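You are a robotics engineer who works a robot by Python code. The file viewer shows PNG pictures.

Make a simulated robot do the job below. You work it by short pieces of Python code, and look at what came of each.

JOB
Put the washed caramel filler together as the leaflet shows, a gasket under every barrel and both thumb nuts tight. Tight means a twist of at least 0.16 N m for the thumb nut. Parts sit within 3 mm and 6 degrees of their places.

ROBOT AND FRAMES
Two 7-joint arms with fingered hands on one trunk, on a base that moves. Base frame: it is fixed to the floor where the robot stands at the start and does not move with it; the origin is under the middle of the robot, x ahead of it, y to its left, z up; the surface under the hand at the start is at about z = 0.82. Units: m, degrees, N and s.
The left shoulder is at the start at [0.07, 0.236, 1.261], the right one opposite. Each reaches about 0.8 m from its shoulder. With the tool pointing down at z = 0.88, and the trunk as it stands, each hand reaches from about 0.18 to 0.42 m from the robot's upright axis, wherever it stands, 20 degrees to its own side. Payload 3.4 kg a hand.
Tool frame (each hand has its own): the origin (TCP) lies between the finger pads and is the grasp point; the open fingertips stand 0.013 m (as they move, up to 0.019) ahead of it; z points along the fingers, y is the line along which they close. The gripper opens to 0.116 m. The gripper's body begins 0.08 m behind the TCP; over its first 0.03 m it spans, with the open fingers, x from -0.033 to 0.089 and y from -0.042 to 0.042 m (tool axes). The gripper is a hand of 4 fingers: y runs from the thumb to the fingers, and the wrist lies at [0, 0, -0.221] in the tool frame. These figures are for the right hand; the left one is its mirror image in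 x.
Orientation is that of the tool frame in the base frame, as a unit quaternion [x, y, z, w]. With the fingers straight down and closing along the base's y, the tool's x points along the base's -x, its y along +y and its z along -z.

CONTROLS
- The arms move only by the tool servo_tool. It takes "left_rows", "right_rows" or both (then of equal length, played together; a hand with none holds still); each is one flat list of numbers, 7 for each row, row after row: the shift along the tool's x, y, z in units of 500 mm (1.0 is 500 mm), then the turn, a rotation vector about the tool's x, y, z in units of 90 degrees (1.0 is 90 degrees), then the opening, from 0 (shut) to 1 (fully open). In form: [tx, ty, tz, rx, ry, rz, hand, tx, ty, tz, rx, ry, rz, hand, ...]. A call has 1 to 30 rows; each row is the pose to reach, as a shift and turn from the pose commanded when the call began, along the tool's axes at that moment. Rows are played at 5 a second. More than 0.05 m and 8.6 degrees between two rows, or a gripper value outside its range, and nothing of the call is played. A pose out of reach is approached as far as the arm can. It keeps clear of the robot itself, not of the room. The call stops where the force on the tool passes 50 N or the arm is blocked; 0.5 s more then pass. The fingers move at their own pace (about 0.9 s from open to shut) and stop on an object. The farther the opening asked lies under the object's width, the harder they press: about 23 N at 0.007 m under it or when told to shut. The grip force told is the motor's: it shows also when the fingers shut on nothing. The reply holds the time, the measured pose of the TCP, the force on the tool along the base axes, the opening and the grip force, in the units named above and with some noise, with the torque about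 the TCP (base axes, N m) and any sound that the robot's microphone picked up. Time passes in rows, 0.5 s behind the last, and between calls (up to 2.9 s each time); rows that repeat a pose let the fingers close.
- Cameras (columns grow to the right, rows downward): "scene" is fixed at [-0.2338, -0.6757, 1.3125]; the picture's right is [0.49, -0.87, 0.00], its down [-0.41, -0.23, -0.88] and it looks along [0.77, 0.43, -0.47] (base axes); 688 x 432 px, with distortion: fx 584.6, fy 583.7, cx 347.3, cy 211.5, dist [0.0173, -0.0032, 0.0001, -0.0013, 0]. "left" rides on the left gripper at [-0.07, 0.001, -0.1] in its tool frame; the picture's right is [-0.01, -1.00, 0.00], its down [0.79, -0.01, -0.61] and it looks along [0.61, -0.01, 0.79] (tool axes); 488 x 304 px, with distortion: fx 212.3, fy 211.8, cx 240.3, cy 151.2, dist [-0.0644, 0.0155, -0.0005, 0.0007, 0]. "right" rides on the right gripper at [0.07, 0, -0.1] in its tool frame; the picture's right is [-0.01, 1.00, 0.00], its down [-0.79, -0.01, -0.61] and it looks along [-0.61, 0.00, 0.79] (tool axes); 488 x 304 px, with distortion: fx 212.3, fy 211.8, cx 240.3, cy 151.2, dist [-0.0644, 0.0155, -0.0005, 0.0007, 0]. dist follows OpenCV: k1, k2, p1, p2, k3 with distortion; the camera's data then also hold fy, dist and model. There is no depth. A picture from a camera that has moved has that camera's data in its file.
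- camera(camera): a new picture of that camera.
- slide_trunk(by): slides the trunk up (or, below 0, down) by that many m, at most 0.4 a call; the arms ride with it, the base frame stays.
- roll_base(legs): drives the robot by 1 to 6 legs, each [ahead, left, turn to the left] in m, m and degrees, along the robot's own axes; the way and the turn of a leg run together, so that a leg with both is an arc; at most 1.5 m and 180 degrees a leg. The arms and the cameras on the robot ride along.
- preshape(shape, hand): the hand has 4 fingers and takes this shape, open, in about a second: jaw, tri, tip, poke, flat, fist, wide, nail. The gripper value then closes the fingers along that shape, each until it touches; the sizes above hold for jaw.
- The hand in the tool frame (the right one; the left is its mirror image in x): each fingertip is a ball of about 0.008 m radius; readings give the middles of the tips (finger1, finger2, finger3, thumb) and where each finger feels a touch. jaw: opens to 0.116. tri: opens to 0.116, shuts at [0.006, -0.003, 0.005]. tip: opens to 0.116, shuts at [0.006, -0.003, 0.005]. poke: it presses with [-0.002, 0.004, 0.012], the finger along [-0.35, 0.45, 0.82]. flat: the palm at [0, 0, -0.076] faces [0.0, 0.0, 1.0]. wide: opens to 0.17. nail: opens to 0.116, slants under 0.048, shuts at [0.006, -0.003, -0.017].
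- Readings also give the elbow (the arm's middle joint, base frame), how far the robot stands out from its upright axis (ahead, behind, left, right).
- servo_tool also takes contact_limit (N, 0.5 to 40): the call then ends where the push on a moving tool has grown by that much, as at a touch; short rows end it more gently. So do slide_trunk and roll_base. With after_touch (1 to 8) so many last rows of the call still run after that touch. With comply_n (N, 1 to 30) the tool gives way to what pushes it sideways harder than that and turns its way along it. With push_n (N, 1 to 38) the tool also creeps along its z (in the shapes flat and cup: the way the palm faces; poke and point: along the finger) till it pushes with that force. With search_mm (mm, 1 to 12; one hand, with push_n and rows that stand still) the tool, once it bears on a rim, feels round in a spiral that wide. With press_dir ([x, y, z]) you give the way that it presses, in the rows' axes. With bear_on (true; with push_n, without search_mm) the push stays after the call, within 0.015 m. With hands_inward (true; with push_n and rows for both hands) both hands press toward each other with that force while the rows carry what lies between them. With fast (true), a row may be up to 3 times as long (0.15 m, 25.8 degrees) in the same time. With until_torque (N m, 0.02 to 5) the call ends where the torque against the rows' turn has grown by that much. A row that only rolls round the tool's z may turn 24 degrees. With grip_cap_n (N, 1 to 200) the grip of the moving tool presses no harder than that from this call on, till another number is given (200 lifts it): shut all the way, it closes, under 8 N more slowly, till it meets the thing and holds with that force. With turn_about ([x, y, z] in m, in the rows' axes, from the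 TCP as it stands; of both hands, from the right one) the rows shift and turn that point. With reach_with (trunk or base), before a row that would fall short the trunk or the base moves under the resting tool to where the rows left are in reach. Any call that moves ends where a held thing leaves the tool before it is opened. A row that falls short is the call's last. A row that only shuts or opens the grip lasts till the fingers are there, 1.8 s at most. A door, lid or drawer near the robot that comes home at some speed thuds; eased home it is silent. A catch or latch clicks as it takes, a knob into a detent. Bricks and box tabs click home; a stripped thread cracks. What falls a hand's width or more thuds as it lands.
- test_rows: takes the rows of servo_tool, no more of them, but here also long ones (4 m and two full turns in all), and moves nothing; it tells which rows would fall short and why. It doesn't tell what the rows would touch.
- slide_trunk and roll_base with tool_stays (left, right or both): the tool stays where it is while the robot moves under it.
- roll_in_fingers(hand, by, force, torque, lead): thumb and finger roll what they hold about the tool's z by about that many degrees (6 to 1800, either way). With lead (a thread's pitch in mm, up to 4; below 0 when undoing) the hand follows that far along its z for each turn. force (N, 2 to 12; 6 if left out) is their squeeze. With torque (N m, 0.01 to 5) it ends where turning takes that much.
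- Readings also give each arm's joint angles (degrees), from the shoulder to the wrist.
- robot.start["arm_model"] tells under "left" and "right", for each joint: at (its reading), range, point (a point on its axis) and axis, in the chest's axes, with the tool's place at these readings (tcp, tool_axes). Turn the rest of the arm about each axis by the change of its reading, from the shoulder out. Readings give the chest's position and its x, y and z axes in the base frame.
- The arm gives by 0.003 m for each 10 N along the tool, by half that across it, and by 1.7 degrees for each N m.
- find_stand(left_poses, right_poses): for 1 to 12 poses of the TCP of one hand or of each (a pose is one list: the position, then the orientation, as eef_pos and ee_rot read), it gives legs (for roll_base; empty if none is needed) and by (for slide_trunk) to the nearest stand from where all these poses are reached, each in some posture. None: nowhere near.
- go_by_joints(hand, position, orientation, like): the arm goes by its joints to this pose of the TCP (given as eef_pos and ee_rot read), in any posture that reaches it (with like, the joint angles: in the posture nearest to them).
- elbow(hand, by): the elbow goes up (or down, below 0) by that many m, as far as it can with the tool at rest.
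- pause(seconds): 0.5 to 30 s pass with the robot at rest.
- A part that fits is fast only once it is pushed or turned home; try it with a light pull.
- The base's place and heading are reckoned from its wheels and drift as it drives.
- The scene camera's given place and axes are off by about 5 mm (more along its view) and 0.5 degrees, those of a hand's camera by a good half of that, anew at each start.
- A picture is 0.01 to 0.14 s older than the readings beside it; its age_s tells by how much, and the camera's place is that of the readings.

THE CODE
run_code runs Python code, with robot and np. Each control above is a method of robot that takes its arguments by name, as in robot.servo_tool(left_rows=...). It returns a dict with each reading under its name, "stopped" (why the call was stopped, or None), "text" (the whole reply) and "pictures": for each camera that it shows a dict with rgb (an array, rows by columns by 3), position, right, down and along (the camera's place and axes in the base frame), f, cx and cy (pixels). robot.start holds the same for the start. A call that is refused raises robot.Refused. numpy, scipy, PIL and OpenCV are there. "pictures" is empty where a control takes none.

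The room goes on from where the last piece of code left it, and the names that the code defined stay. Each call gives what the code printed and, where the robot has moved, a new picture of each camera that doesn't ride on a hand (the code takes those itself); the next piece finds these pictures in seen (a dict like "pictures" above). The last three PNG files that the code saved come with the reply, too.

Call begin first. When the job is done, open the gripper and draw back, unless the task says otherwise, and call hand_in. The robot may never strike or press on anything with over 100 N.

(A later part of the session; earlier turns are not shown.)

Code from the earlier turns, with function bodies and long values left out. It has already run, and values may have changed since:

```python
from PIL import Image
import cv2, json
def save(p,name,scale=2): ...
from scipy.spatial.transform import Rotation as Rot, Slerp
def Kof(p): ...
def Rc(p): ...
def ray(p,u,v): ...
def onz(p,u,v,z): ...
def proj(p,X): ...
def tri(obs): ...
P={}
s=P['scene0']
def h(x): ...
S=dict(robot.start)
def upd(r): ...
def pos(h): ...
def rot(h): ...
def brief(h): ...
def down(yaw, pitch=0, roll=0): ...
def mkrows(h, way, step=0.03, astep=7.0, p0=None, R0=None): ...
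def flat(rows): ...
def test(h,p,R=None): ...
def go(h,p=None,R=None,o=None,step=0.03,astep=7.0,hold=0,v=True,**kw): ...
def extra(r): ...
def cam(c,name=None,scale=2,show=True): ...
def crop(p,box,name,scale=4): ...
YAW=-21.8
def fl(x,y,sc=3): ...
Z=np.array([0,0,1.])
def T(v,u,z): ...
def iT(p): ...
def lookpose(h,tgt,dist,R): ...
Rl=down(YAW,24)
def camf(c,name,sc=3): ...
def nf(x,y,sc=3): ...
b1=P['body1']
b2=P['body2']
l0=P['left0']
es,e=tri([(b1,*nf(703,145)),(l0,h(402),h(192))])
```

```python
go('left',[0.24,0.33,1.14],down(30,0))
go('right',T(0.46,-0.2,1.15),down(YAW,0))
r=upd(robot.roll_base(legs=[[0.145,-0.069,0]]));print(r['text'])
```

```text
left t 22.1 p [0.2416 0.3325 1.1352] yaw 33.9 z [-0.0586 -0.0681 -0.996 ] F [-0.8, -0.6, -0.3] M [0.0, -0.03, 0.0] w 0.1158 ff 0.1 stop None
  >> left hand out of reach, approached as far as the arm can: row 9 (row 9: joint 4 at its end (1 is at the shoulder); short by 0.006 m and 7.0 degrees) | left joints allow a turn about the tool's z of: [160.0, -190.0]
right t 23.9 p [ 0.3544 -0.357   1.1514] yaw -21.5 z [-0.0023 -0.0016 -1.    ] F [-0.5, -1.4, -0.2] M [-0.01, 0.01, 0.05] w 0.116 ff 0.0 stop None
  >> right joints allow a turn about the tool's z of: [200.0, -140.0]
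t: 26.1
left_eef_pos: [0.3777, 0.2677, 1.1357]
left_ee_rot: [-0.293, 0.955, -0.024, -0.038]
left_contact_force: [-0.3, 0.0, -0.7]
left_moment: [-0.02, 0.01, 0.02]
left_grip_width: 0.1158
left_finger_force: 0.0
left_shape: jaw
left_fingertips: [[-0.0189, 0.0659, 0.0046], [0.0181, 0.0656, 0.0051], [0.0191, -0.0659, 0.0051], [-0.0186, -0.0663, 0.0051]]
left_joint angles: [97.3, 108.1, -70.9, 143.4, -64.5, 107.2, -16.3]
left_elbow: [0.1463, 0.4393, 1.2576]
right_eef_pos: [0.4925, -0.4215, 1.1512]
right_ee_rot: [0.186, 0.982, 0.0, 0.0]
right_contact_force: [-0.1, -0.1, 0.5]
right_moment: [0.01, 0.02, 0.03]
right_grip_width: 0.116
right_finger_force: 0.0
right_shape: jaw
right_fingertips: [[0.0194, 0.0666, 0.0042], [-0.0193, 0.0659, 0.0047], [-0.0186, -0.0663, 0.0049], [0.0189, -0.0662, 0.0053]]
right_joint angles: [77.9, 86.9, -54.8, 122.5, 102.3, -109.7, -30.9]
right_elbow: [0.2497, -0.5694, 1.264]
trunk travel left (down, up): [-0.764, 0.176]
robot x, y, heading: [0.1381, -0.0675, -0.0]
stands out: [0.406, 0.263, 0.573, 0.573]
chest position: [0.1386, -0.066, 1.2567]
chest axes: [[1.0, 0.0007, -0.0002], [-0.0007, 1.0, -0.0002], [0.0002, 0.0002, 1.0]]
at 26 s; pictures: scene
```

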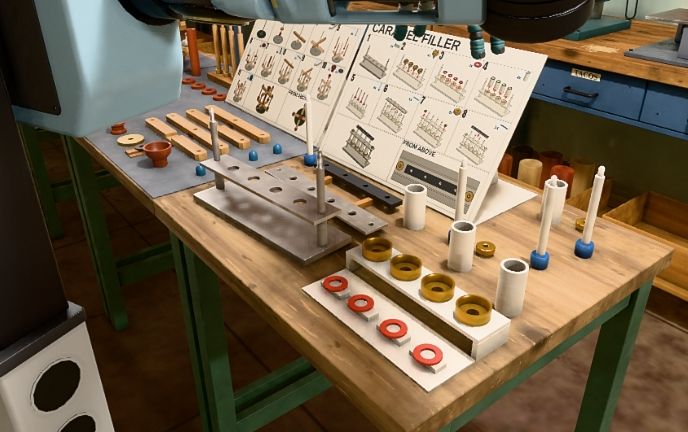

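```python
for i in range(4):
    p=cam('right',show=False); print(p['position'],p['along'],p['age_s'])
for i in range(3):
    r=upd(robot.pause(seconds=0.5)); print(S['right_eef_pos'],S['right_ee_rot'],S['robot x, y, heading'],S['chest position'])
for a in [(T(0.50,0.05,1.07),down(YAW,-20)),(T(0.50,-0.28,1.05),down(YAW,-20)),(T(0.5,0.05,1.07),down(YAW+90,-10)),(T(0.5,0.05,1.07),down(YAW-90,-10)),(T(0.5,-0.28,1.05),down(YAW+90,-10)),(T(0.5,-0.28,1.05),down(YAW-90,-10))]:
    test('right',*a)
```

```text
[ 0.4279 -0.3963  1.25  ] [ 0.5625 -0.2272 -0.7949] 0.019
[ 0.4279 -0.3963  1.25  ] [ 0.5625 -0.2272 -0.7949] 0.019
[ 0.4279 -0.3963  1.25  ] [ 0.5625 -0.2272 -0.7949] 0.019
[ 0.4279 -0.3963  1.25  ] [ 0.5625 -0.2272 -0.7949] 0.019
[0.4919, -0.4221, 1.1506] [0.186, 0.982, 0.0, 0.0] [0.1381, -0.0675, -0.0] [0.1399, -0.065, 1.2555]
[0.4923, -0.4222, 1.1505] [0.186, 0.982, -0.001, -0.001] [0.1381, -0.0675, -0.0] [0.1401, -0.065, 1.2555]
[0.4923, -0.4221, 1.1505] [0.186, 0.982, -0.001, -0.001] [0.1381, -0.0675, -0.0] [0.14, -0.065, 1.2555]
every row is in reach
right fingertips at the last pose, as now bent (base frame): [[0.49, -0.071, 1.073], [0.523, -0.085, 1.06], [0.474, -0.207, 1.06], [0.441, -0.194, 1.073]]
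every row is in reach
right fingertips at the last pose, as now bent (base frame): [[0.367, -0.378, 1.052], [0.4, -0.391, 1.039], [0.351, -0.514, 1.039], [0.318, -0.5, 1.052]]
every row is in reach
right fingertips at the last pose, as now bent (base frame): [[0.415, -0.134, 1.069], [0.429, -0.099, 1.063], [0.551, -0.148, 1.063], [0.538, -0.183, 1.069]]
every row is in reach
right fingertips at the last pose, as now bent (base frame): [[0.552, -0.146, 1.069], [0.538, -0.181, 1.063], [0.416, -0.132, 1.062], [0.43, -0.097, 1.069]]
right hand would fall short: row 6, 7 (row 6: joint 4 at its end (1 is at the shoulder); short by 0.019 m and 9.0 degrees; the last pose is in reach with the trunk moved by -0.15 m; with reach_with the robot looks for a place from which the rows are in reach)
right fingertips at the last pose, as now bent (base frame): [[0.292, -0.44, 1.049], [0.306, -0.405, 1.042], [0.429, -0.454, 1.042], [0.415, -0.489, 1.049]]
right hand would fall short: row 7 (row 7: joint 4 at its end (1 is at the shoulder); short by 0.013 m and 6.0 degrees; the last pose is in reach with the trunk moved by -0.05 m; with reach_with the robot looks for a place from which the rows are in reach)
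right fingertips at the last pose, as now bent (base frame): [[0.429, -0.453, 1.049], [0.415, -0.487, 1.042], [0.293, -0.438, 1.042], [0.307, -0.404, 1.049]]
at 28 s; pictures: scene
```

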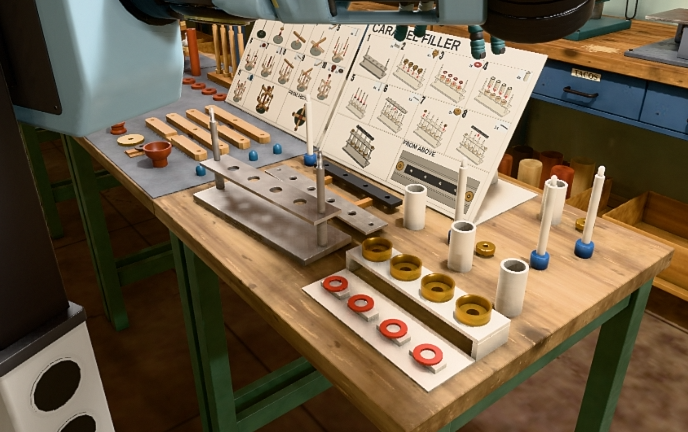

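```python
VIEWS=[]
def view(h,p,R,name=None):
    r=go(h,p,R,hold=3,v=False)
    pic=cam(h,show=False); pic['tcp']=pos(h).copy(); pic['R']=rot(h); pic['hand']=h
    VIEWS.append(pic); 
    if name: P[name]=pic
    return pic
def sheet(pics,name,cols=2,sc=1.5):
    W,H=int(488*sc),int(304*sc); rows=(len(pics)+cols-1)//cols
    im=Image.new('RGB',(W*cols,H*rows))
    for i,p in enumerate(pics):
        im.paste(Image.fromarray(p['rgb']).resize((W,H),Image.LANCZOS),((i%cols)*W,(i//cols)*H))
    im.save(name)
_ex=extra
def extra(r):
    ls=[l for l in r['text'].split('\n') if not any(l.startswith(k) for k in ('t:','left_eef','left_ee_','left_contact','left_moment','left_grip','left_finger_f','left_shape','left_fingertips','left_joint','left_elbow','right_eef','right_ee_','right_contact','right_moment','right_grip','right_finger_f','right_shape','right_fingertips','right_joint','right_elbow','trunk travel','robot x','stands out','chest ','at ','left_mean','right_mean','right joints allow','left joints allow'))]
    if ls: print('  >>',' | '.join(ls))
view('right',T(0.62,-0.28,1.10),down(YAW,-25))
view('right',T(0.60,-0.10,1.08),down(YAW,-25))
view('right',T(0.52,0.05,1.07),down(YAW,-20))
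view('right',T(0.52,0.05,1.07),down(YAW+45,-10))
view('right',T(0.50,0.02,1.07),down(YAW+90,-10))
view('right',T(0.60,-0.10,1.10),down(YAW+90,-20))
sheet(VIEWS,'v.png')
brief('right');print(S['right_joint angles'])
```

```text
right t 41.1 p [ 0.5212 -0.3174  1.1015] yaw 68.4 z [-0.1282 -0.3157 -0.9402] F [0.1, -0.1, -0.1] M [-0.01, 0.01, 0.0] w 0.116 ff 0.0 stop None
[113.0, 53.0, -106.8, 118.0, 101.1, -105.2, -96.1]
at 41 s; pictures: scene, v.png
```

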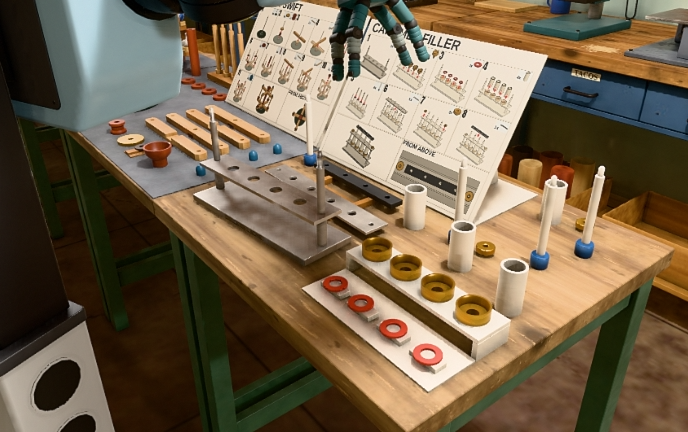

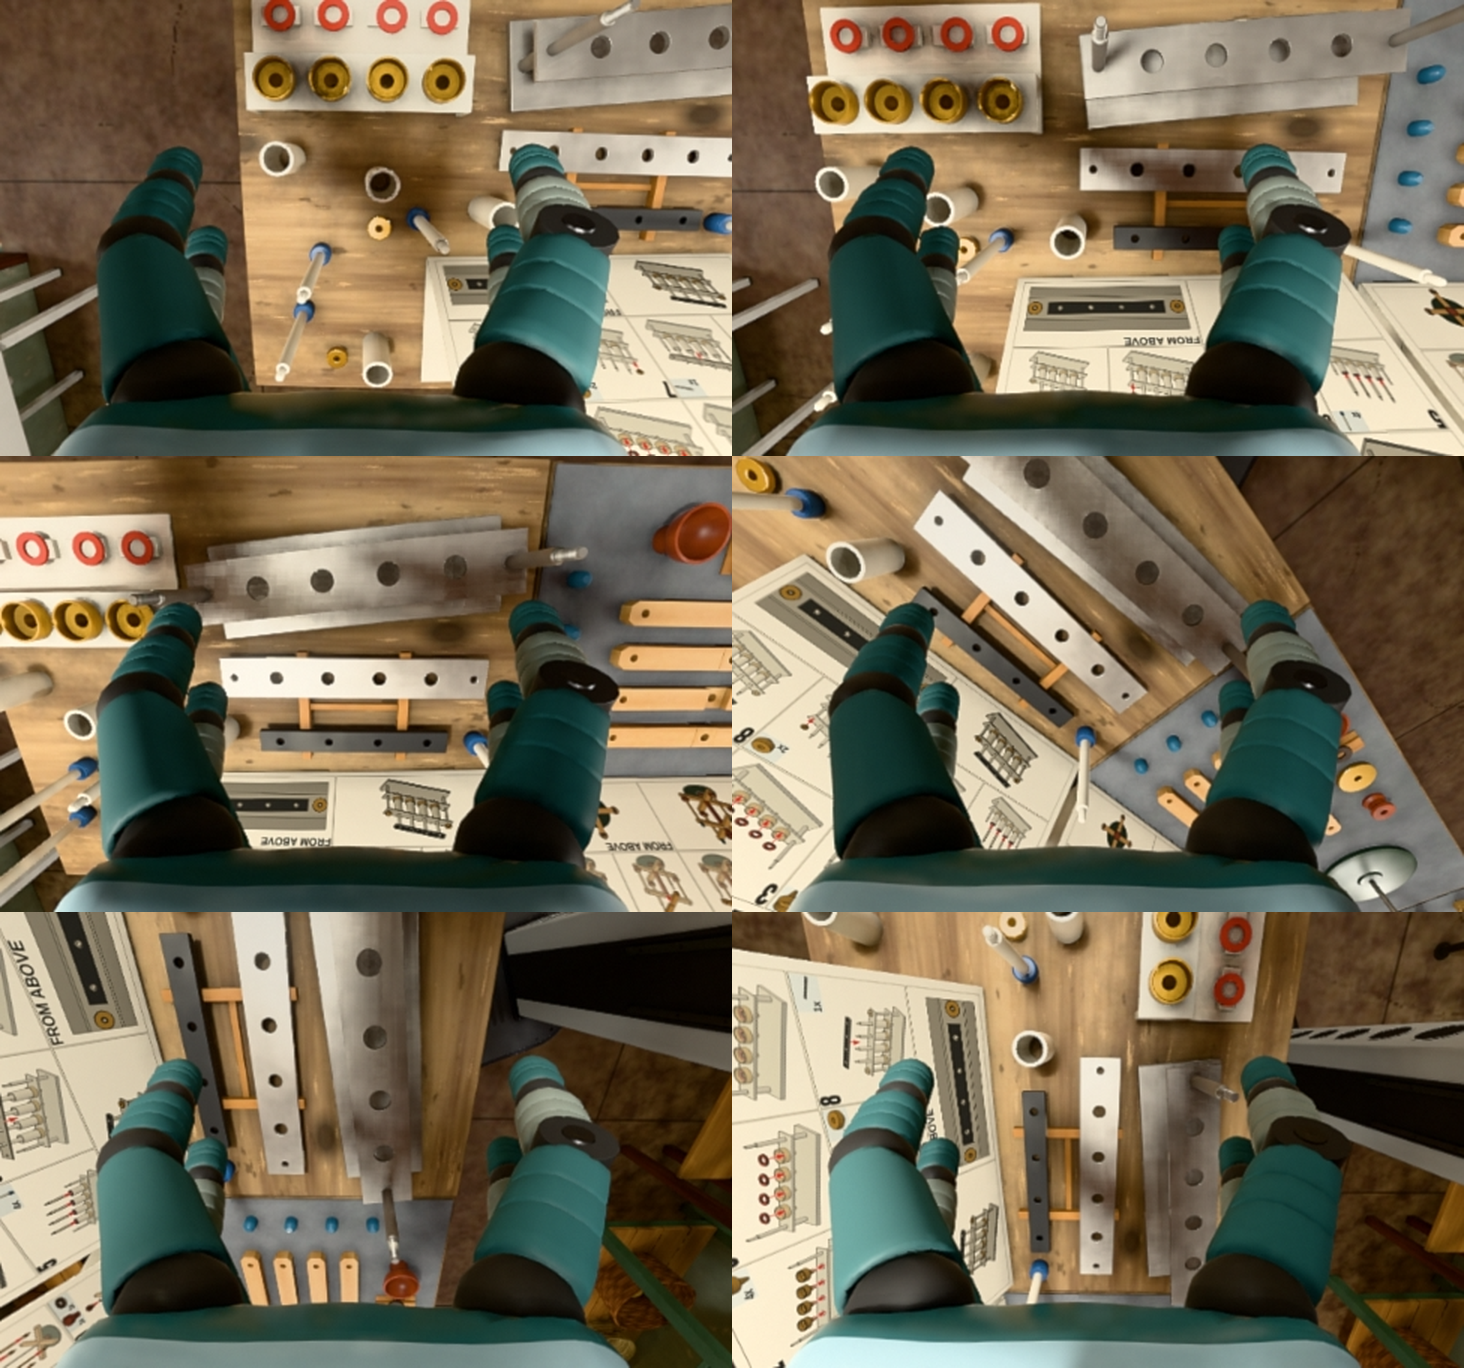

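```python
view('right',T(0.62,-0.22,1.10),down(YAW+45,-15))
view('right',T(0.60,-0.02,1.10),down(YAW,-30))
view('right',T(0.58,0.08,1.09),down(YAW-45,-15))
view('right',T(0.54,0.08,1.09),down(YAW-90,-15))
view('right',T(0.58,-0.10,1.09),down(YAW-90,-15))
view('right',T(0.60,-0.24,1.08),down(YAW-90,-15))
sheet(VIEWS[6:],'v.png')
brief('right');print(S['right_joint angles'])
```

```text
right t 53.6 p [ 0.4682 -0.4484  1.0793] yaw -111.8 z [ 0.0939  0.2431 -0.9654] F [-1.4, -0.4, 1.0] M [0.0, 0.01, -0.01] w 0.116 ff 0.0 stop None
[129.4, 110.8, -115.8, 126.5, 98.0, -97.0, 42.4]
at 54 s; pictures: scene, v.png
```

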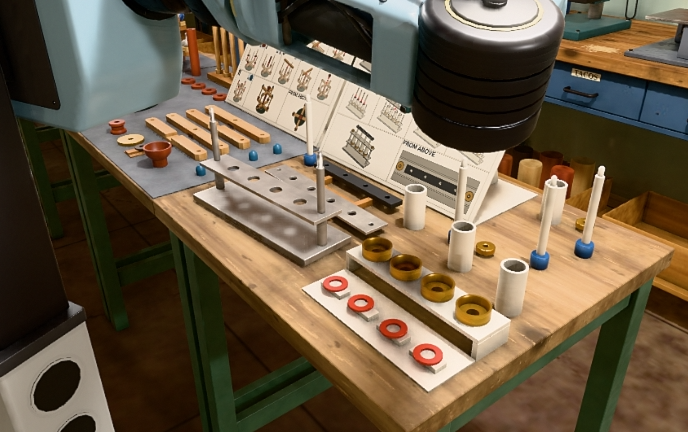

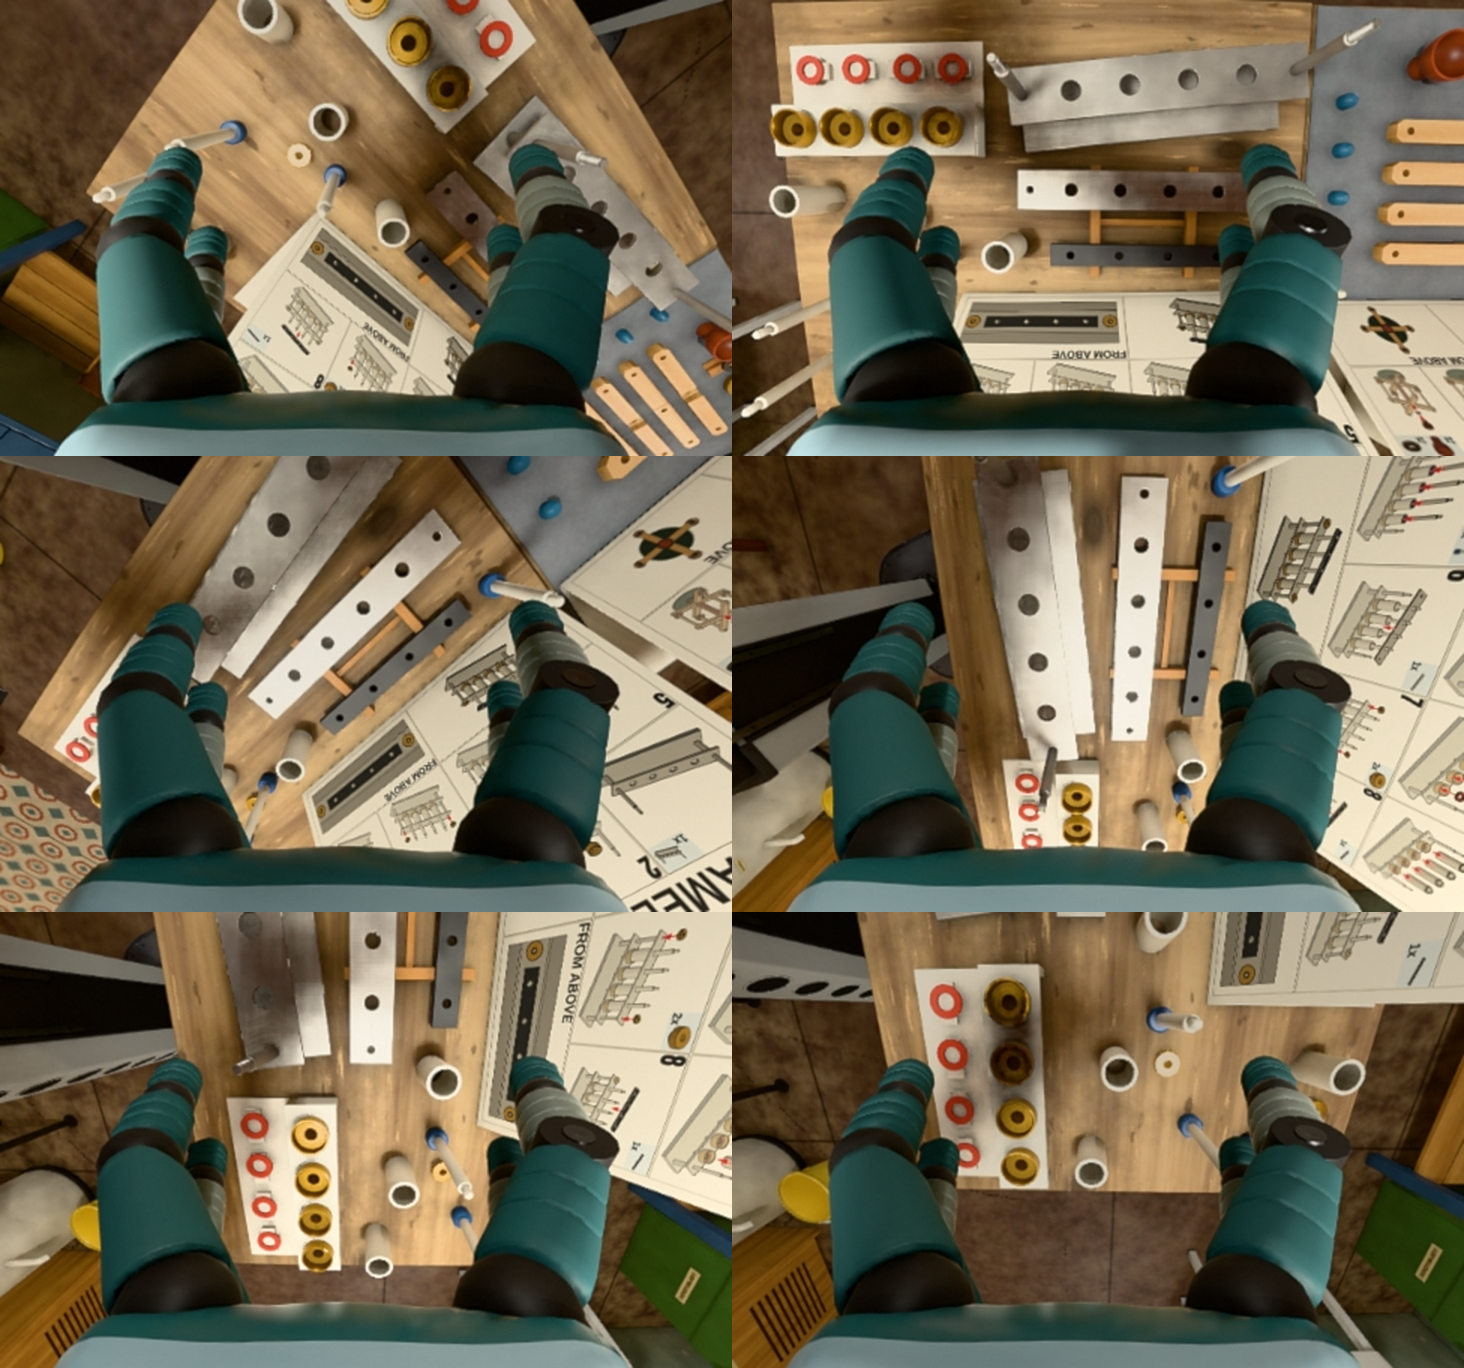

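```python
from scipy.optimize import least_squares
def handmask(views):
    st=np.stack([v['rgb'].astype(float) for v in views])
    m=np.median(st,0)
    teal=((m[...,1]-m[...,0])>8)|(m.sum(-1)<130)
    sd=st.std(0).mean(-1)
    k=(teal|(sd<22)).astype(np.uint8)
    k[:90]=0
    return cv2.dilate(cv2.morphologyEx(k,cv2.MORPH_CLOSE,np.ones((13,13),np.uint8)),np.ones((9,9),np.uint8))==0
MK=handmask(VIEWS)
sift=cv2.SIFT_create(contrastThreshold=0.015)
def feats(p,mask=None):
    g=cv2.cvtColor(p['rgb'],cv2.COLOR_RGB2GRAY); g=cv2.resize(g,None,fx=2,fy=2,interpolation=cv2.INTER_CUBIC)
    m=None if mask is None else cv2.resize(mask.astype(np.uint8)*255,None,fx=2,fy=2,interpolation=cv2.INTER_NEAREST)
    k,d=sift.detectAndCompute(g,m)
    uv=(np.array([x.pt for x in k])-0.25-0.5)/2
    return uv,d
def und(p,uv):
    x=cv2.undistortPointsIter(np.array(uv,float).reshape(-1,1,2),Kof(p),np.array(p['dist']),None,None,(cv2.TERM_CRITERIA_COUNT|cv2.TERM_CRITERIA_EPS,50,1e-10))[:,0]
    return np.c_[x,np.ones(len(x))]
def posed(p,d):
    R=Rc(p); return np.array(p['position'])+R@d[:3], R@Rot.from_rotvec(d[3:6]).as_matrix()
def epi(pa,xa,pb,xb,da,db):
    oa,Ra=posed(pa,da);ob,Rb=posed(pb,db)
    a=xa@Ra.T;b=xb@Rb.T;t=ob-oa
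    n=np.cross(a,b);nn=np.linalg.norm(n,axis=1)
    dist=(n@t)/nn
    la=np.einsum('ij,ij->i',np.cross(t,b),n)/nn**2; lb=np.einsum('ij,ij->i',np.cross(t,a),n)/nn**2
    return dist/np.sqrt((la/pa['f'])**2+(lb/pb['f'])**2),la,lb
F=[feats(v,MK) for v in VIEWS]
bf=cv2.BFMatcher()
def matchpairs(views,F,D):
    M=[]
    for i in range(len(views)):
        for j in range(i+1,len(views)):
            mm=[a for a,b in bf.knnMatch(F[i][1],F[j][1],k=2) if a.distance<0.75*b.distance]
            if not mm: continue
            xa=und(views[i],F[i][0][[m.queryIdx for m in mm]]);xb=und(views[j],F[j][0][[m.trainIdx for m in mm]])
            e,la,lb=epi(views[i],xa,views[j],xb,D[i],D[j]); ok=(abs(e)<4)&(la>0.1)&(lb>0.1)&(la<1.5)
            if ok.sum()>=5: M.append((i,j,xa[ok],xb[ok]))
    return M
M=matchpairs(VIEWS,F,[np.zeros(6)]*len(VIEWS))
print(len(M),sum(len(m[2]) for m in M))
def res(d): return np.concatenate([epi(VIEWS[i],a,VIEWS[j],b,d,d)[0] for i,j,a,b in M])
print('before',np.median(abs(res(np.zeros(6)))))
o=least_squares(res,np.zeros(6),loss='cauchy',f_scale=0.3,x_scale=[.001]*3+[.003]*3)
print(o.x*1000,np.median(abs(res(o.x))))
J=o.jac;print('sd',np.sqrt(np.diag(np.linalg.inv(J.T@J)))*0.3*1000)
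DR=o.x.copy()
Image.fromarray((VIEWS[0]['rgb']*MK[...,None]).astype(np.uint8)).save('m.png')
```

```text
63 3524
before 0.8363098484497762
[ 3.0368  2.0371 -5.7829  1.2689 -0.7391 -1.9266] 0.36605936377964
sd [0.1272 0.1792 0.2438 0.3423 0.3019 0.2296]
at 54 s; pictures: m.png
```

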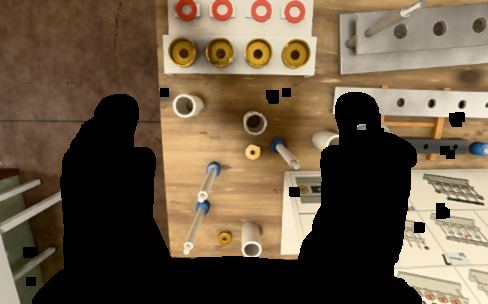

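```python
n=len(VIEWS)
def res2(x,wi=1.0):
    d=x[:6];k=x[6:8];pv=x[8:].reshape(n,6)
    def adj(a):
        r2=(a[:,:2]**2).sum(1,keepdims=True); return np.c_[a[:,:2]*(1+k[0]+k[1]*r2),np.ones(len(a))]
    e=np.concatenate([epi(VIEWS[i],adj(a),VIEWS[j],adj(b),d+pv[i],d+pv[j])[0] for i,j,a,b in M])
    e=np.sign(e)*0.3*np.sqrt(np.log1p((e/0.3)**2))
    return np.r_[e/0.3,(pv/np.array([.0004]*3+[.0012]*3)).ravel(),k/0.01*wi]
o2=least_squares(res2,np.r_[DR,np.zeros(2+6*n)],x_scale=.001)
print(o2.x[:8]*1000); print(o2.x[8:].reshape(n,6)*1000)
print(np.median(abs(res2(o2.x)[:3524]))*0.3)
J=o2.jac;print('sd',np.sqrt(np.diag(np.linalg.inv(J.T@J)))[:8]*1000)
for v in VIEWS:
    print(v['R'].inv().apply(v['position']-v['tcp'])*1000, v['age_s'])
```

```text
[ 2.6488  1.7802 -7.4816  0.8517  0.5954 -4.7839 -4.083  -0.6505]
[[-0.329  -0.3382  0.4133 -0.7879 -0.7371  0.6812]
 [-0.1004  0.7849 -0.2388 -0.8866  0.9382 -0.8804]
 [-0.5859 -0.2513  0.0092  1.2372 -1.8968 -0.0098]
 [ 0.4229 -0.1756  0.4482 -0.2839  1.5087 -0.2525]
 [-0.3285 -0.1494  0.0823  0.0848 -0.2356  0.5496]
 [ 0.6325  0.458  -0.7403  0.8089  0.6013 -0.5196]
 [ 0.0987  0.302   0.0214 -1.9043  0.8889 -0.6922]
 [-0.0446 -0.138  -0.812   0.9208 -0.3215  0.297 ]
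 [ 0.1352  0.4219 -0.1546 -0.0704 -0.0953  0.3984]
 [-0.2512 -0.3364  0.6392 -0.8277 -1.2057  0.1575]
 [ 0.6717 -0.6846  0.2879 -0.0833  0.1165  0.2074]
 [-0.3222  0.1062  0.0443  1.7912  0.4368  0.0636]]
0.137396442936842
sd [0.1684 0.5247 1.4799 0.5263 0.5701 1.0866 1.2665 0.5403]
[  69.6013    0.6755 -100.3128] 0.036
[ 70.0492   0.8175 -99.2538] 0.039
[  70.2205    1.363  -100.0011] 0.037
[ 69.5689  -0.0695 -99.3237] 0.034
[ 70.3868   0.502  -99.6775] 0.031
[ 68.9694  -0.7713 -97.5401] 0.029
[ 69.5316  -0.5061 -98.9207] 0.026
[ 69.0379   0.3007 -98.1337] 0.04
[ 71.0655   0.4443 -98.8535] 0.02
[ 71.4046  -0.0522 -98.6195] 0.034
[ 67.5395   0.3361 -99.8218] 0.014
[ 69.3763   0.1439 -99.2502] 0.045
at 54 s; pictures: none, as the robot has not moved
```

```python
tg=T(0.58,-0.24,1.08)
r=go('right',tg,down(YAW-60,-10))
print(tg)
for i in range(5):
    rr=robot.camera(camera='right');p=rr['pictures']['right']
    r=upd(robot.pause(seconds=0.5)); print(S['t'],(pos('right')-tg)*1000,np.degrees((down(YAW-60,-10).inv()*rot('right')).as_rotvec()),rot('right').inv().apply(p['position']-pos('right'))*1000,S['chest position'],S['right_elbow'])
print(rr.keys())
```

```text
right t 55.1 p [ 0.4504 -0.4386  1.0783] yaw -81.6 z [-0.0208  0.1681 -0.9856] F [0.4, -0.6, -0.2] M [0.01, 0.04, 0.01] w 0.116 ff 0.1 stop None
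[ 0.4494 -0.4382  1.08  ]
55.6 [ 0.9065 -0.3701 -1.9   ] [-0.0323 -0.2411 -0.1885] [  71.3667   -0.8167 -100.4579] [0.1395, -0.0664, 1.264] [0.1761, -0.5698, 1.2206]
56.1 [ 0.9065 -0.3701 -1.9   ] [-0.0323 -0.2411 -0.1885] [  71.3184   -0.7179 -100.2632] [0.1394, -0.0665, 1.264] [0.1761, -0.5698, 1.2206]
56.6 [ 0.9065 -0.3701 -1.9   ] [-0.0323 -0.2411 -0.1885] [  71.2378   -0.7324 -100.3785] [0.1394, -0.0665, 1.264] [0.1761, -0.5698, 1.2206]
57.1 [ 0.9065 -0.3701 -1.9   ] [-0.0323 -0.2411 -0.1885] [  71.2378   -0.7324 -100.3785] [0.1394, -0.0665, 1.264] [0.1761, -0.5698, 1.2206]
57.7 [ 0.9065 -0.3701 -1.9   ] [-0.0323 -0.2411 -0.1885] [  71.2378   -0.7324 -100.3785] [0.1394, -0.0665, 1.264] [0.1761, -0.5698, 1.2206]
dict_keys(['stopped', 'text', 'taken', 'pictures'])
at 58 s; pictures: scene
```

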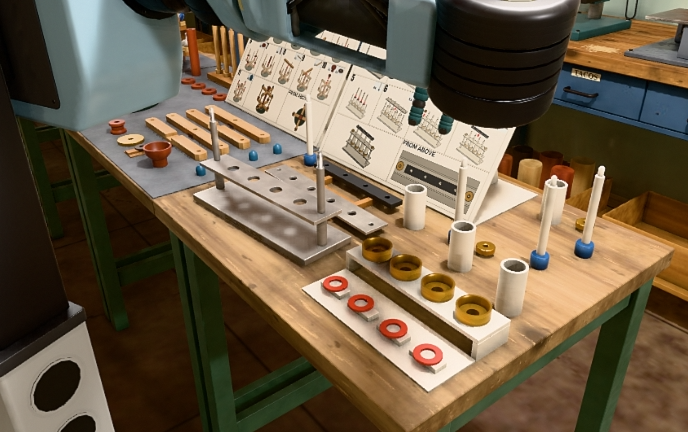

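```python
rel=[(v['R'].inv()*Rot.from_matrix(Rc(v))) for v in VIEWS]
RM=Rot.concatenate(rel).mean(); TM=np.mean([v['R'].inv().apply(v['position']-v['tcp']) for v in VIEWS],0)
print(RM.as_matrix(),TM)
print(np.array([(RM.inv()*x).as_rotvec()*1000 for x in rel]))
V2=[]
for v in VIEWS:
    w=dict(v); Rm=(v['R']*RM).as_matrix(); w['right'],w['down'],w['along']=Rm.T; w['position']=v['tcp']+v['R'].apply(TM); V2.append(w)
def res3(d): return np.concatenate([epi(V2[i],a,V2[j],b,d,d)[0] for i,j,a,b in M])
o3=least_squares(res3,np.zeros(6),loss='cauchy',f_scale=0.3,x_scale=[.001]*3+[.003]*3)
print(o3.x*1000,np.median(abs(res3(o3.x))))
```

```text
[[-0.0089 -0.795  -0.6065]
 [ 1.     -0.0074 -0.005 ]
 [-0.0005 -0.6065  0.795 ]] [ 0.0697  0.0003 -0.0991]
[[-0.0778 -0.5086 -0.3086]
 [ 1.188  -1.5776  0.3777]
 [-2.9722 -0.7733  0.4434]
 [ 0.5121 -0.2944  2.6336]
 [ 0.5188 -1.9252 -1.1473]
 [-1.0959  0.0072  1.1966]
 [ 2.5398  0.2478  2.018 ]
 [-1.0475 -1.5574 -0.5832]
 [-0.569   1.0758 -0.3308]
 [ 0.6492 -0.0439 -0.4533]
 [ 0.3179  2.312  -2.7683]
 [ 0.0367  3.0376 -1.078 ]]
[ 3.1245  2.4845 -5.8919  3.0828 -0.7621 -1.5844] 0.3424191549891549
at 58 s; pictures: none, as the robot has not moved
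```

```python
def avgpose(v,RM=RM,TM=TM):
    w=dict(v); Ra=Rot.concatenate([v['R']*RM,Rot.from_matrix(Rc(v))]).mean().as_matrix()
    w['right'],w['down'],w['along']=Ra.T; w['position']=(v['tcp']+v['R'].apply(TM)+np.array(v['position']))/2; return w
def apply_d(v,d):
    w=dict(v); o,R=posed(v,d); w['position']=o; w['right'],w['down'],w['along']=R.T; return w
VA=[avgpose(v) for v in VIEWS]
def res4(x):
    d=x[:6];pv=x[6:].reshape(n,6)
    e=np.concatenate([epi(VA[i],a,VA[j],b,d+pv[i],d+pv[j])[0] for i,j,a,b in M])
    e=np.sign(e)*0.3*np.sqrt(np.log1p((e/0.3)**2))
    return np.r_[e/0.3,(pv/np.array([.0004]*3+[.001]*3)).ravel(),d/np.array([.003]*3+[.005]*3)]
o4=least_squares(res4,np.r_[DR,np.zeros(6*n)],x_scale=.001)
print(o4.x[:6]*1000); print(o4.x[6:].reshape(n,6).std(0)*1000)
J=o4.jac;print('sd',np.sqrt(np.diag(np.linalg.inv(J.T@J)))[:6]*1000)
DR=o4.x[:6].copy()
VC=[apply_d(v,DR+o4.x[6:].reshape(n,6)[i]) for i,v in enumerate(VA)]
def sp(i,x,y):
    k=i%6; return (VC[i],(x-(k%2)*732-0.25)/1.5,(y-(k//2)*456-0.25)/1.5)
G={}
picks={'h1':[(1,1152,62),(2,257,587),(9,1046,712),(7,1070,90)],'h4':[(1,1342,45),(2,455,567),(9,1017,539),(7,1246,74)],
'tp0':[(1,1092,170),(2,234,678),(9,1129,731),(7,1029,189)],'tp5':[(2,474,679),(9,1143,493),(5,1099,1264)],
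'pb1':[(1,1134,238),(2,279,742),(9,1195,696)],'pb4':[(2,427,742),(9,1216,548),(4,222,1130)],
'g1':[(0,442,18),(1,1010,33),(11,945,1001),(7,951,67)],'g2':[(0,391,17),(1,956,33),(11,951,1055),(7,907,68)],'g3':[(0,333,15),(1,899,34),(11,959,1109),(7,856,68)],'g4':[(0,280,15),(1,846,36),(10,269,1240),(7,810,69)],
'bA':[(1,1068,239),(5,1031,1048),(10,442,1079),(6,393,231)],'bB':[(0,381,184),(6,328,123),(10,403,1195),(11,1119,1073)],'bC':[(0,277,158),(1,832,184),(10,378,1266),(11,1091,1174)],'bD':[(0,377,376),(11,1348,1076)],
'n1':[(0,379,228),(6,299,155),(11,1167,1063),(5,1013,925)]}
for k,v in picks.items():
    X,e=tri([sp(*a) for a in v]); G[k]=X; print(k,X,iT(X),e)
```

```text
[ 2.6806  1.5217 -4.9703  1.2063  0.0512 -3.3104]
[0.3775 0.3352 0.3037 0.5259 0.8596 0.5076]
sd [0.1642 0.4743 1.2145 0.4541 0.5084 1.0039]
h1 [ 0.439  -0.2216  0.8906] [ 0.4899 -0.0427  0.8906] [0.0014, 0.0008, 0.0003, 0.0006]
h4 [ 0.4906 -0.0491  0.8924] [0.4738 0.1366 0.8924] [0.0005, 0.0002, 0.0005, 0.0005]
tp0 [ 0.5124 -0.3109  0.8386] [ 0.5912 -0.0984  0.8386] [0.0008, 0.0006, 0.0006, 0.0006]
tp5 [ 0.6186 -0.0514  0.8375] [0.5935 0.182  0.8375] [0.002, 0.0012, 0.0031]
pb1 [ 0.607  -0.2959  0.8391] [ 0.6735 -0.0493  0.8391] [0.0011, 0.0025, 0.0021]
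pb4 [ 0.671  -0.1278  0.8446] [0.6705 0.1305 0.8446] [0.0023, 0.0039, 0.0061]
g1 [ 0.3432 -0.3397  0.8365] [ 0.4448 -0.1879  0.8365] [0.0009, 0.0023, 0.0003, 0.0017]
g2 [ 0.3201 -0.3921  0.8351] [ 0.4429 -0.2452  0.8351] [0.0015, 0.0006, 0.0009, 0.0]
g3 [ 0.2944 -0.4513  0.8347] [ 0.441  -0.3097  0.8347] [0.0009, 0.0005, 0.0005, 0.0008]
g4 [ 0.2716 -0.5068  0.8352] [ 0.4404 -0.3697  0.8352] [0.0006, 0.0004, 0.0006, 0.001]
bA [ 0.5696 -0.3613  0.8831] [ 0.663  -0.1239  0.8831] [0.0013, 0.0013, 0.001, 0.0012]
bB [ 0.4872 -0.4714  0.8909] [ 0.6274 -0.2567  0.8909] [0.0013, 0.0014, 0.0002, 0.0005]
bC [ 0.4211 -0.5625  0.8908] [ 0.5998 -0.3659  0.8908] [0.0006, 0.0003, 0.0007, 0.0011]
bD [ 0.7047 -0.5614  0.8843] [ 0.8628 -0.2595  0.8843] [0.0005, 0.0005]
n1 [ 0.5429 -0.4935  0.8288] [ 0.6874 -0.2566  0.8288] [0.0005, 0.0006, 0.0002, 0.0007]
at 58 s; pictures: none, as the robot has not moved
```

```python
from scipy.ndimage import map_coordinates, gaussian_filter1d
def chan(p,kind):
    a=p['rgb'].astype(float)
    if kind=='gray': return a.mean(-1)
    if kind=='blue': return a[...,2]
    if kind=='red': return a[...,0]-a[...,1]
    if kind=='sat': return (a[...,0]-a[...,2])/(a[...,0]+a[...,2]+20)*255
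    if kind=='bl': return a[...,2]-a[...,0]
def edges(p,C,r,pol,kind,wpx=2.5,mask=None,N=36,thr=4,ang=None):
    th=np.linspace(0,2*np.pi,N,endpoint=False) if ang is None else ang
    ring=C+r*np.c_[np.cos(th),np.sin(th),0*th]
    if ((ring-p['position'])@Rc(p)[:,2]).min()<0.03: return np.zeros((0,2))
    cc=(C-p['position'])@Rc(p)
    if abs(cc[0]/cc[2])>1.3 or abs(cc[1]/cc[2])>0.9: return np.zeros((0,2))
    uv=proj(p,ring); uv2=proj(p,C+r*np.c_[np.cos(th+.01),np.sin(th+.01),0*th]); t=uv2-uv; t/=np.linalg.norm(t,axis=1,keepdims=True)
    nr=np.c_[t[:,1],-t[:,0]]; c=proj(p,C)[0]; nr*=np.sign(((uv-c)*nr).sum(1))[:,None]
    ss=np.arange(-wpx-1,wpx+1.01,0.1); im=chan(p,kind); H,W=im.shape; out=[]
    for q,nn in zip(uv,nr):
        if not(3<q[0]<W-4 and 3<q[1]<H-4): continue
        if mask is not None and not mask[int(q[1]),int(q[0])]: continue
        pts=q+ss[:,None]*nn
        prof=map_coordinates(im,[pts[:,1],pts[:,0]],order=1)
        g=gaussian_filter1d(prof,5,order=1,mode='nearest')*10*pol
        g=g[10:-10];k=np.argmax(g)
        if g[k]>thr and 0<k<len(g)-1: out.append(pts[10+k])
    return np.array(out).reshape(-1,2)
def fitc(views,C,r,pol,kind,fixz=False,fixr=False,ws=(3,2,1.5),mask=None,v=True,name='',thr=4):
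    C=np.array(C,float)
    for w in ws:
        O=[];Dd=[];ids=[]
        for i,p in enumerate(views):
            e=edges(p,C,r,pol,kind,w,mask,thr=thr)
            if len(e)<10: continue
            d=und(p,e)@Rc(p).T; O.append(np.tile(p['position'],(len(d),1)));Dd.append(d);ids+= [i]*len(d)
        if not O: print(name,'no edges'); return C,r
        O=np.vstack(O);Dd=np.vstack(Dd);f=views[0]['f']
        def rs(x):
            z=C[2] if fixz else x[2]; rr=r if fixr else x[3]
            l=(z-O[:,2])/Dd[:,2]; Q=O+Dd*l[:,None]
            return np.r_[(np.linalg.norm(Q[:,:2]-x[:2],axis=1)-rr)/l*f,(x[2]-C[2])*1,(x[3]-r)*1]
        o=least_squares(rs,np.r_[C,r],loss='cauchy',f_scale=0.4,x_scale=.001)
        C=np.array([o.x[0],o.x[1],C[2] if fixz else o.x[2]]); r=r if fixr else o.x[3]
    if v: print(name,'vuz',iT(C),'d %.4f'%(2*r),'views',len(set(ids)),'n',len(ids),'res %.2f'%np.median(abs(rs(o.x))))
    return C,r
MK2=cv2.morphologyEx(MK.astype(np.uint8),cv2.MORPH_CLOSE,np.ones((15,15),np.uint8))>0
CC={}
for i in range(4):
    CC['h%d'%(i+1)]=fitc(VC,G['h1']+(G['h4']-G['h1'])*i/3,0.0095,+1,'gray',mask=MK2,name='h%d'%(i+1),thr=3)
for i in range(4):
    CC['g%d'%(i+1)]=fitc(VC,G['g%d'%(i+1)],0.0175,-1,'red',mask=MK2,name='g%d'%(i+1))
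    fitc(VC,G['g%d'%(i+1)],0.009,1,'red',mask=MK2,name='   inner')
for k in 'ABCD':
    CC['b'+k]=fitc(VC,G['b'+k]*[1,1,0]+[0,0,.89],0.013,1,'gray',mask=MK2,name='b'+k)
    fitc(VC,CC['b'+k][0],0.0175,-1,'blue',mask=MK2,name='   outer',fixz=True,ws=(1.5,1.2))
for i,uu in enumerate([-0.0984,-0.049,0.011,0.071,0.131,0.181]):
    CC['tp%d'%i]=fitc(VC,T(0.592,uu,0.838),0.004 if i in(0,5) else 0.0062,1,'gray',mask=MK2,name='tp%d'%i,ws=(5,3,2,1.5))
for i,uu in enumerate([-0.049,0.011,0.071,0.131]):
    CC['pb%d'%i]=fitc(VC,T(0.672,uu,0.841),0.0045,1,'gray',mask=MK2,name='pb%d'%i,ws=(4,2,1.5))
```

```text
h1 vuz [ 0.4902 -0.0426  0.892 ] d 0.0209 views 11 n 323 res 0.11
h2 vuz [0.4847 0.0171 0.8918] d 0.0209 views 11 n 358 res 0.11
h3 vuz [0.4794 0.0768 0.8917] d 0.0207 views 10 n 335 res 0.10
h4 vuz [0.4739 0.1366 0.8916] d 0.0208 views 9 n 274 res 0.13
g1 vuz [ 0.4451 -0.1888  0.8365] d 0.0347 views 9 n 316 res 0.10
   inner vuz [ 0.4451 -0.1888  0.8367] d 0.0175 views 9 n 324 res 0.10
g2 vuz [ 0.4438 -0.245   0.8365] d 0.0347 views 9 n 287 res 0.11
   inner vuz [ 0.4437 -0.2449  0.8368] d 0.0175 views 8 n 288 res 0.11
g3 vuz [ 0.4416 -0.31    0.8367] d 0.0349 views 8 n 239 res 0.12
   inner vuz [ 0.4418 -0.3098  0.8371] d 0.0171 views 8 n 243 res 0.11
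g4 vuz [ 0.4404 -0.3702  0.8361] d 0.0350 views 6 n 188 res 0.19
   inner vuz [ 0.4403 -0.3703  0.836 ] d 0.0171 views 6 n 199 res 0.20
bA vuz [ 0.6635 -0.1247  0.891 ] d 0.0271 views 10 n 316 res 0.10
   outer vuz [ 0.6634 -0.1247  0.891 ] d 0.0360 views 10 n 312 res 0.10
bB vuz [ 0.6279 -0.2566  0.8917] d 0.0272 views 7 n 211 res 0.11
   outer vuz [ 0.6279 -0.2566  0.8917] d 0.0361 views 7 n 197 res 0.12
bC vuz [ 0.6002 -0.3663  0.891 ] d 0.0271 views 6 n 203 res 0.11
   outer vuz [ 0.6003 -0.3663  0.891 ] d 0.0362 views 6 n 201 res 0.11
bD vuz [ 0.8571 -0.2597  0.8895] d 0.0271 views 2 n 72 res 0.10
   outer vuz [ 0.8571 -0.26    0.8895] d 0.0365 views 3 n 77 res 0.14
tp0 vuz [ 0.5909 -0.0979  0.8377] d 0.0083 views 9 n 324 res 0.10
tp1 vuz [ 0.5917 -0.0478  0.8379] d 0.0153 views 10 n 360 res 0.10
tp2 vuz [0.5927 0.0121 0.8382] d 0.0153 views 10 n 360 res 0.10
tp3 vuz [0.5936 0.0721 0.8382] d 0.0153 views 9 n 299 res 0.10
tp4 vuz [0.5946 0.1321 0.8383] d 0.0153 views 8 n 288 res 0.10
tp5 vuz [0.5954 0.182  0.8382] d 0.0083 views 7 n 252 res 0.12
pb0 vuz [ 0.6717 -0.0492  0.8432] d 0.0096 views 9 n 324 res 0.10
pb1 vuz [0.6727 0.0107 0.843 ] d 0.0095 views 10 n 345 res 0.11
pb2 vuz [0.6735 0.0706 0.8438] d 0.0092 views 8 n 264 res 0.11
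pb3 vuz [0.6745 0.1307 0.8437] d 0.0091 views 8 n 255 res 0.11
at 58 s; pictures: none, as the robot has not moved
```

```python
def zoomat(p,X,half=30,sc=6,rings=(),pts=()):
    c=proj(p,X)[0]; x0,y0=int(round(c[0]))-half,int(round(c[1]))-half
    im=np.array(Image.fromarray(p['rgb']).crop((x0,y0,x0+2*half,y0+2*half)).resize((2*half*sc,2*half*sc),Image.BICUBIC))
    for C,r,*col in rings:
        th=np.linspace(0,2*np.pi,24,endpoint=False); uv=proj(p,np.array(C)+r*np.c_[np.cos(th),np.sin(th),0*th])
        for q in uv:
            cv2.circle(im,(int(round((q[0]-x0+0.5)*sc-0.5)),int(round((q[1]-y0+0.5)*sc-0.5))),1,col[0] if col else (0,255,0),-1)
    for X2 in pts:
        q=proj(p,X2)[0]; cv2.drawMarker(im,(int(round((q[0]-x0+0.5)*sc-0.5)),int(round((q[1]-y0+0.5)*sc-0.5))),(255,0,255),cv2.MARKER_CROSS,9,1)
    return im
def tile(ims,name,cols=4):
    H=max(i.shape[0] for i in ims);W=max(i.shape[1] for i in ims);rows=(len(ims)+cols-1)//cols
    o=np.zeros((H*rows,W*min(cols,len(ims)),3),np.uint8)
    for k,i in enumerate(ims): o[(k//cols)*H:(k//cols)*H+i.shape[0],(k%cols)*W:(k%cols)*W+i.shape[1]]=i
    Image.fromarray(o).save(name)
for k,v in {'z1':[(0,444,78),(1,1001,100),(11,1007,1000),(5,1170,982)],'z4':[(0,272,77),(1,831,103),(11,1020,1167)]}.items():
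    X,e=tri([sp(*a) for a in v]); G[k]=X; print(k,X,iT(X),e)
for i in range(4):
    q=G['z1']+(G['z4']-G['z1'])*i/3; q[2]=0.873
    CC['z%d'%(i+1)]=fitc(VC,q,0.022,1,'blue',mask=MK2,name='z%d'%(i+1),ws=(4,3,2,1.5))
ax=(CC['h4'][0]-CC['h1'][0]); ax[2]=0; ax/=np.linalg.norm(ax); cen=np.mean([CC['h%d'%i][0] for i in (1,2,3,4)],0)
print('stand',cen,iT(cen),np.degrees(np.arctan2(ax[1],ax[0])))
sN=cam('scene','scene1',show=False)
tile([zoomat(VC[i],CC['z1'][0],rings=[CC['z1']]) for i in (0,1,6,11)]+[zoomat(VC[i],cen-ax*0.14+Z*0.07,half=45,sc=4) for i in (0,1,6,7)]+[zoomat(VC[i],G['n1'],half=20,sc=9) for i in (0,6,11)]+[zoomat(VC[11],T(0.68,-0.21,0.9),half=45,sc=4)],'z.png')
crop(sN,(290,140,620,400),'s.png',4)
```

```text
z1 [ 0.4109 -0.3696  0.8669] [ 0.5187 -0.1906  0.8669] [0.0021, 0.0004, 0.0012, 0.0009]
z4 [ 0.341  -0.5373  0.8668] [ 0.5161 -0.3723  0.8668] [0.0014, 0.0008, 0.0014]
z1 vuz [ 0.5189 -0.1911  0.8716] d 0.0412 views 9 n 275 res 0.34
z2 vuz [ 0.5183 -0.2512  0.8727] d 0.0407 views 9 n 250 res 0.27
z3 vuz [ 0.5173 -0.3108  0.8735] d 0.0405 views 7 n 190 res 0.27
z4 vuz [ 0.5157 -0.3726  0.8703] d 0.0412 views 5 n 159 res 0.30
stand [ 0.465  -0.1354  0.8918] [0.4821 0.047  0.8918] 73.37262994510938
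at 58 s; pictures: z.png, s.png
```

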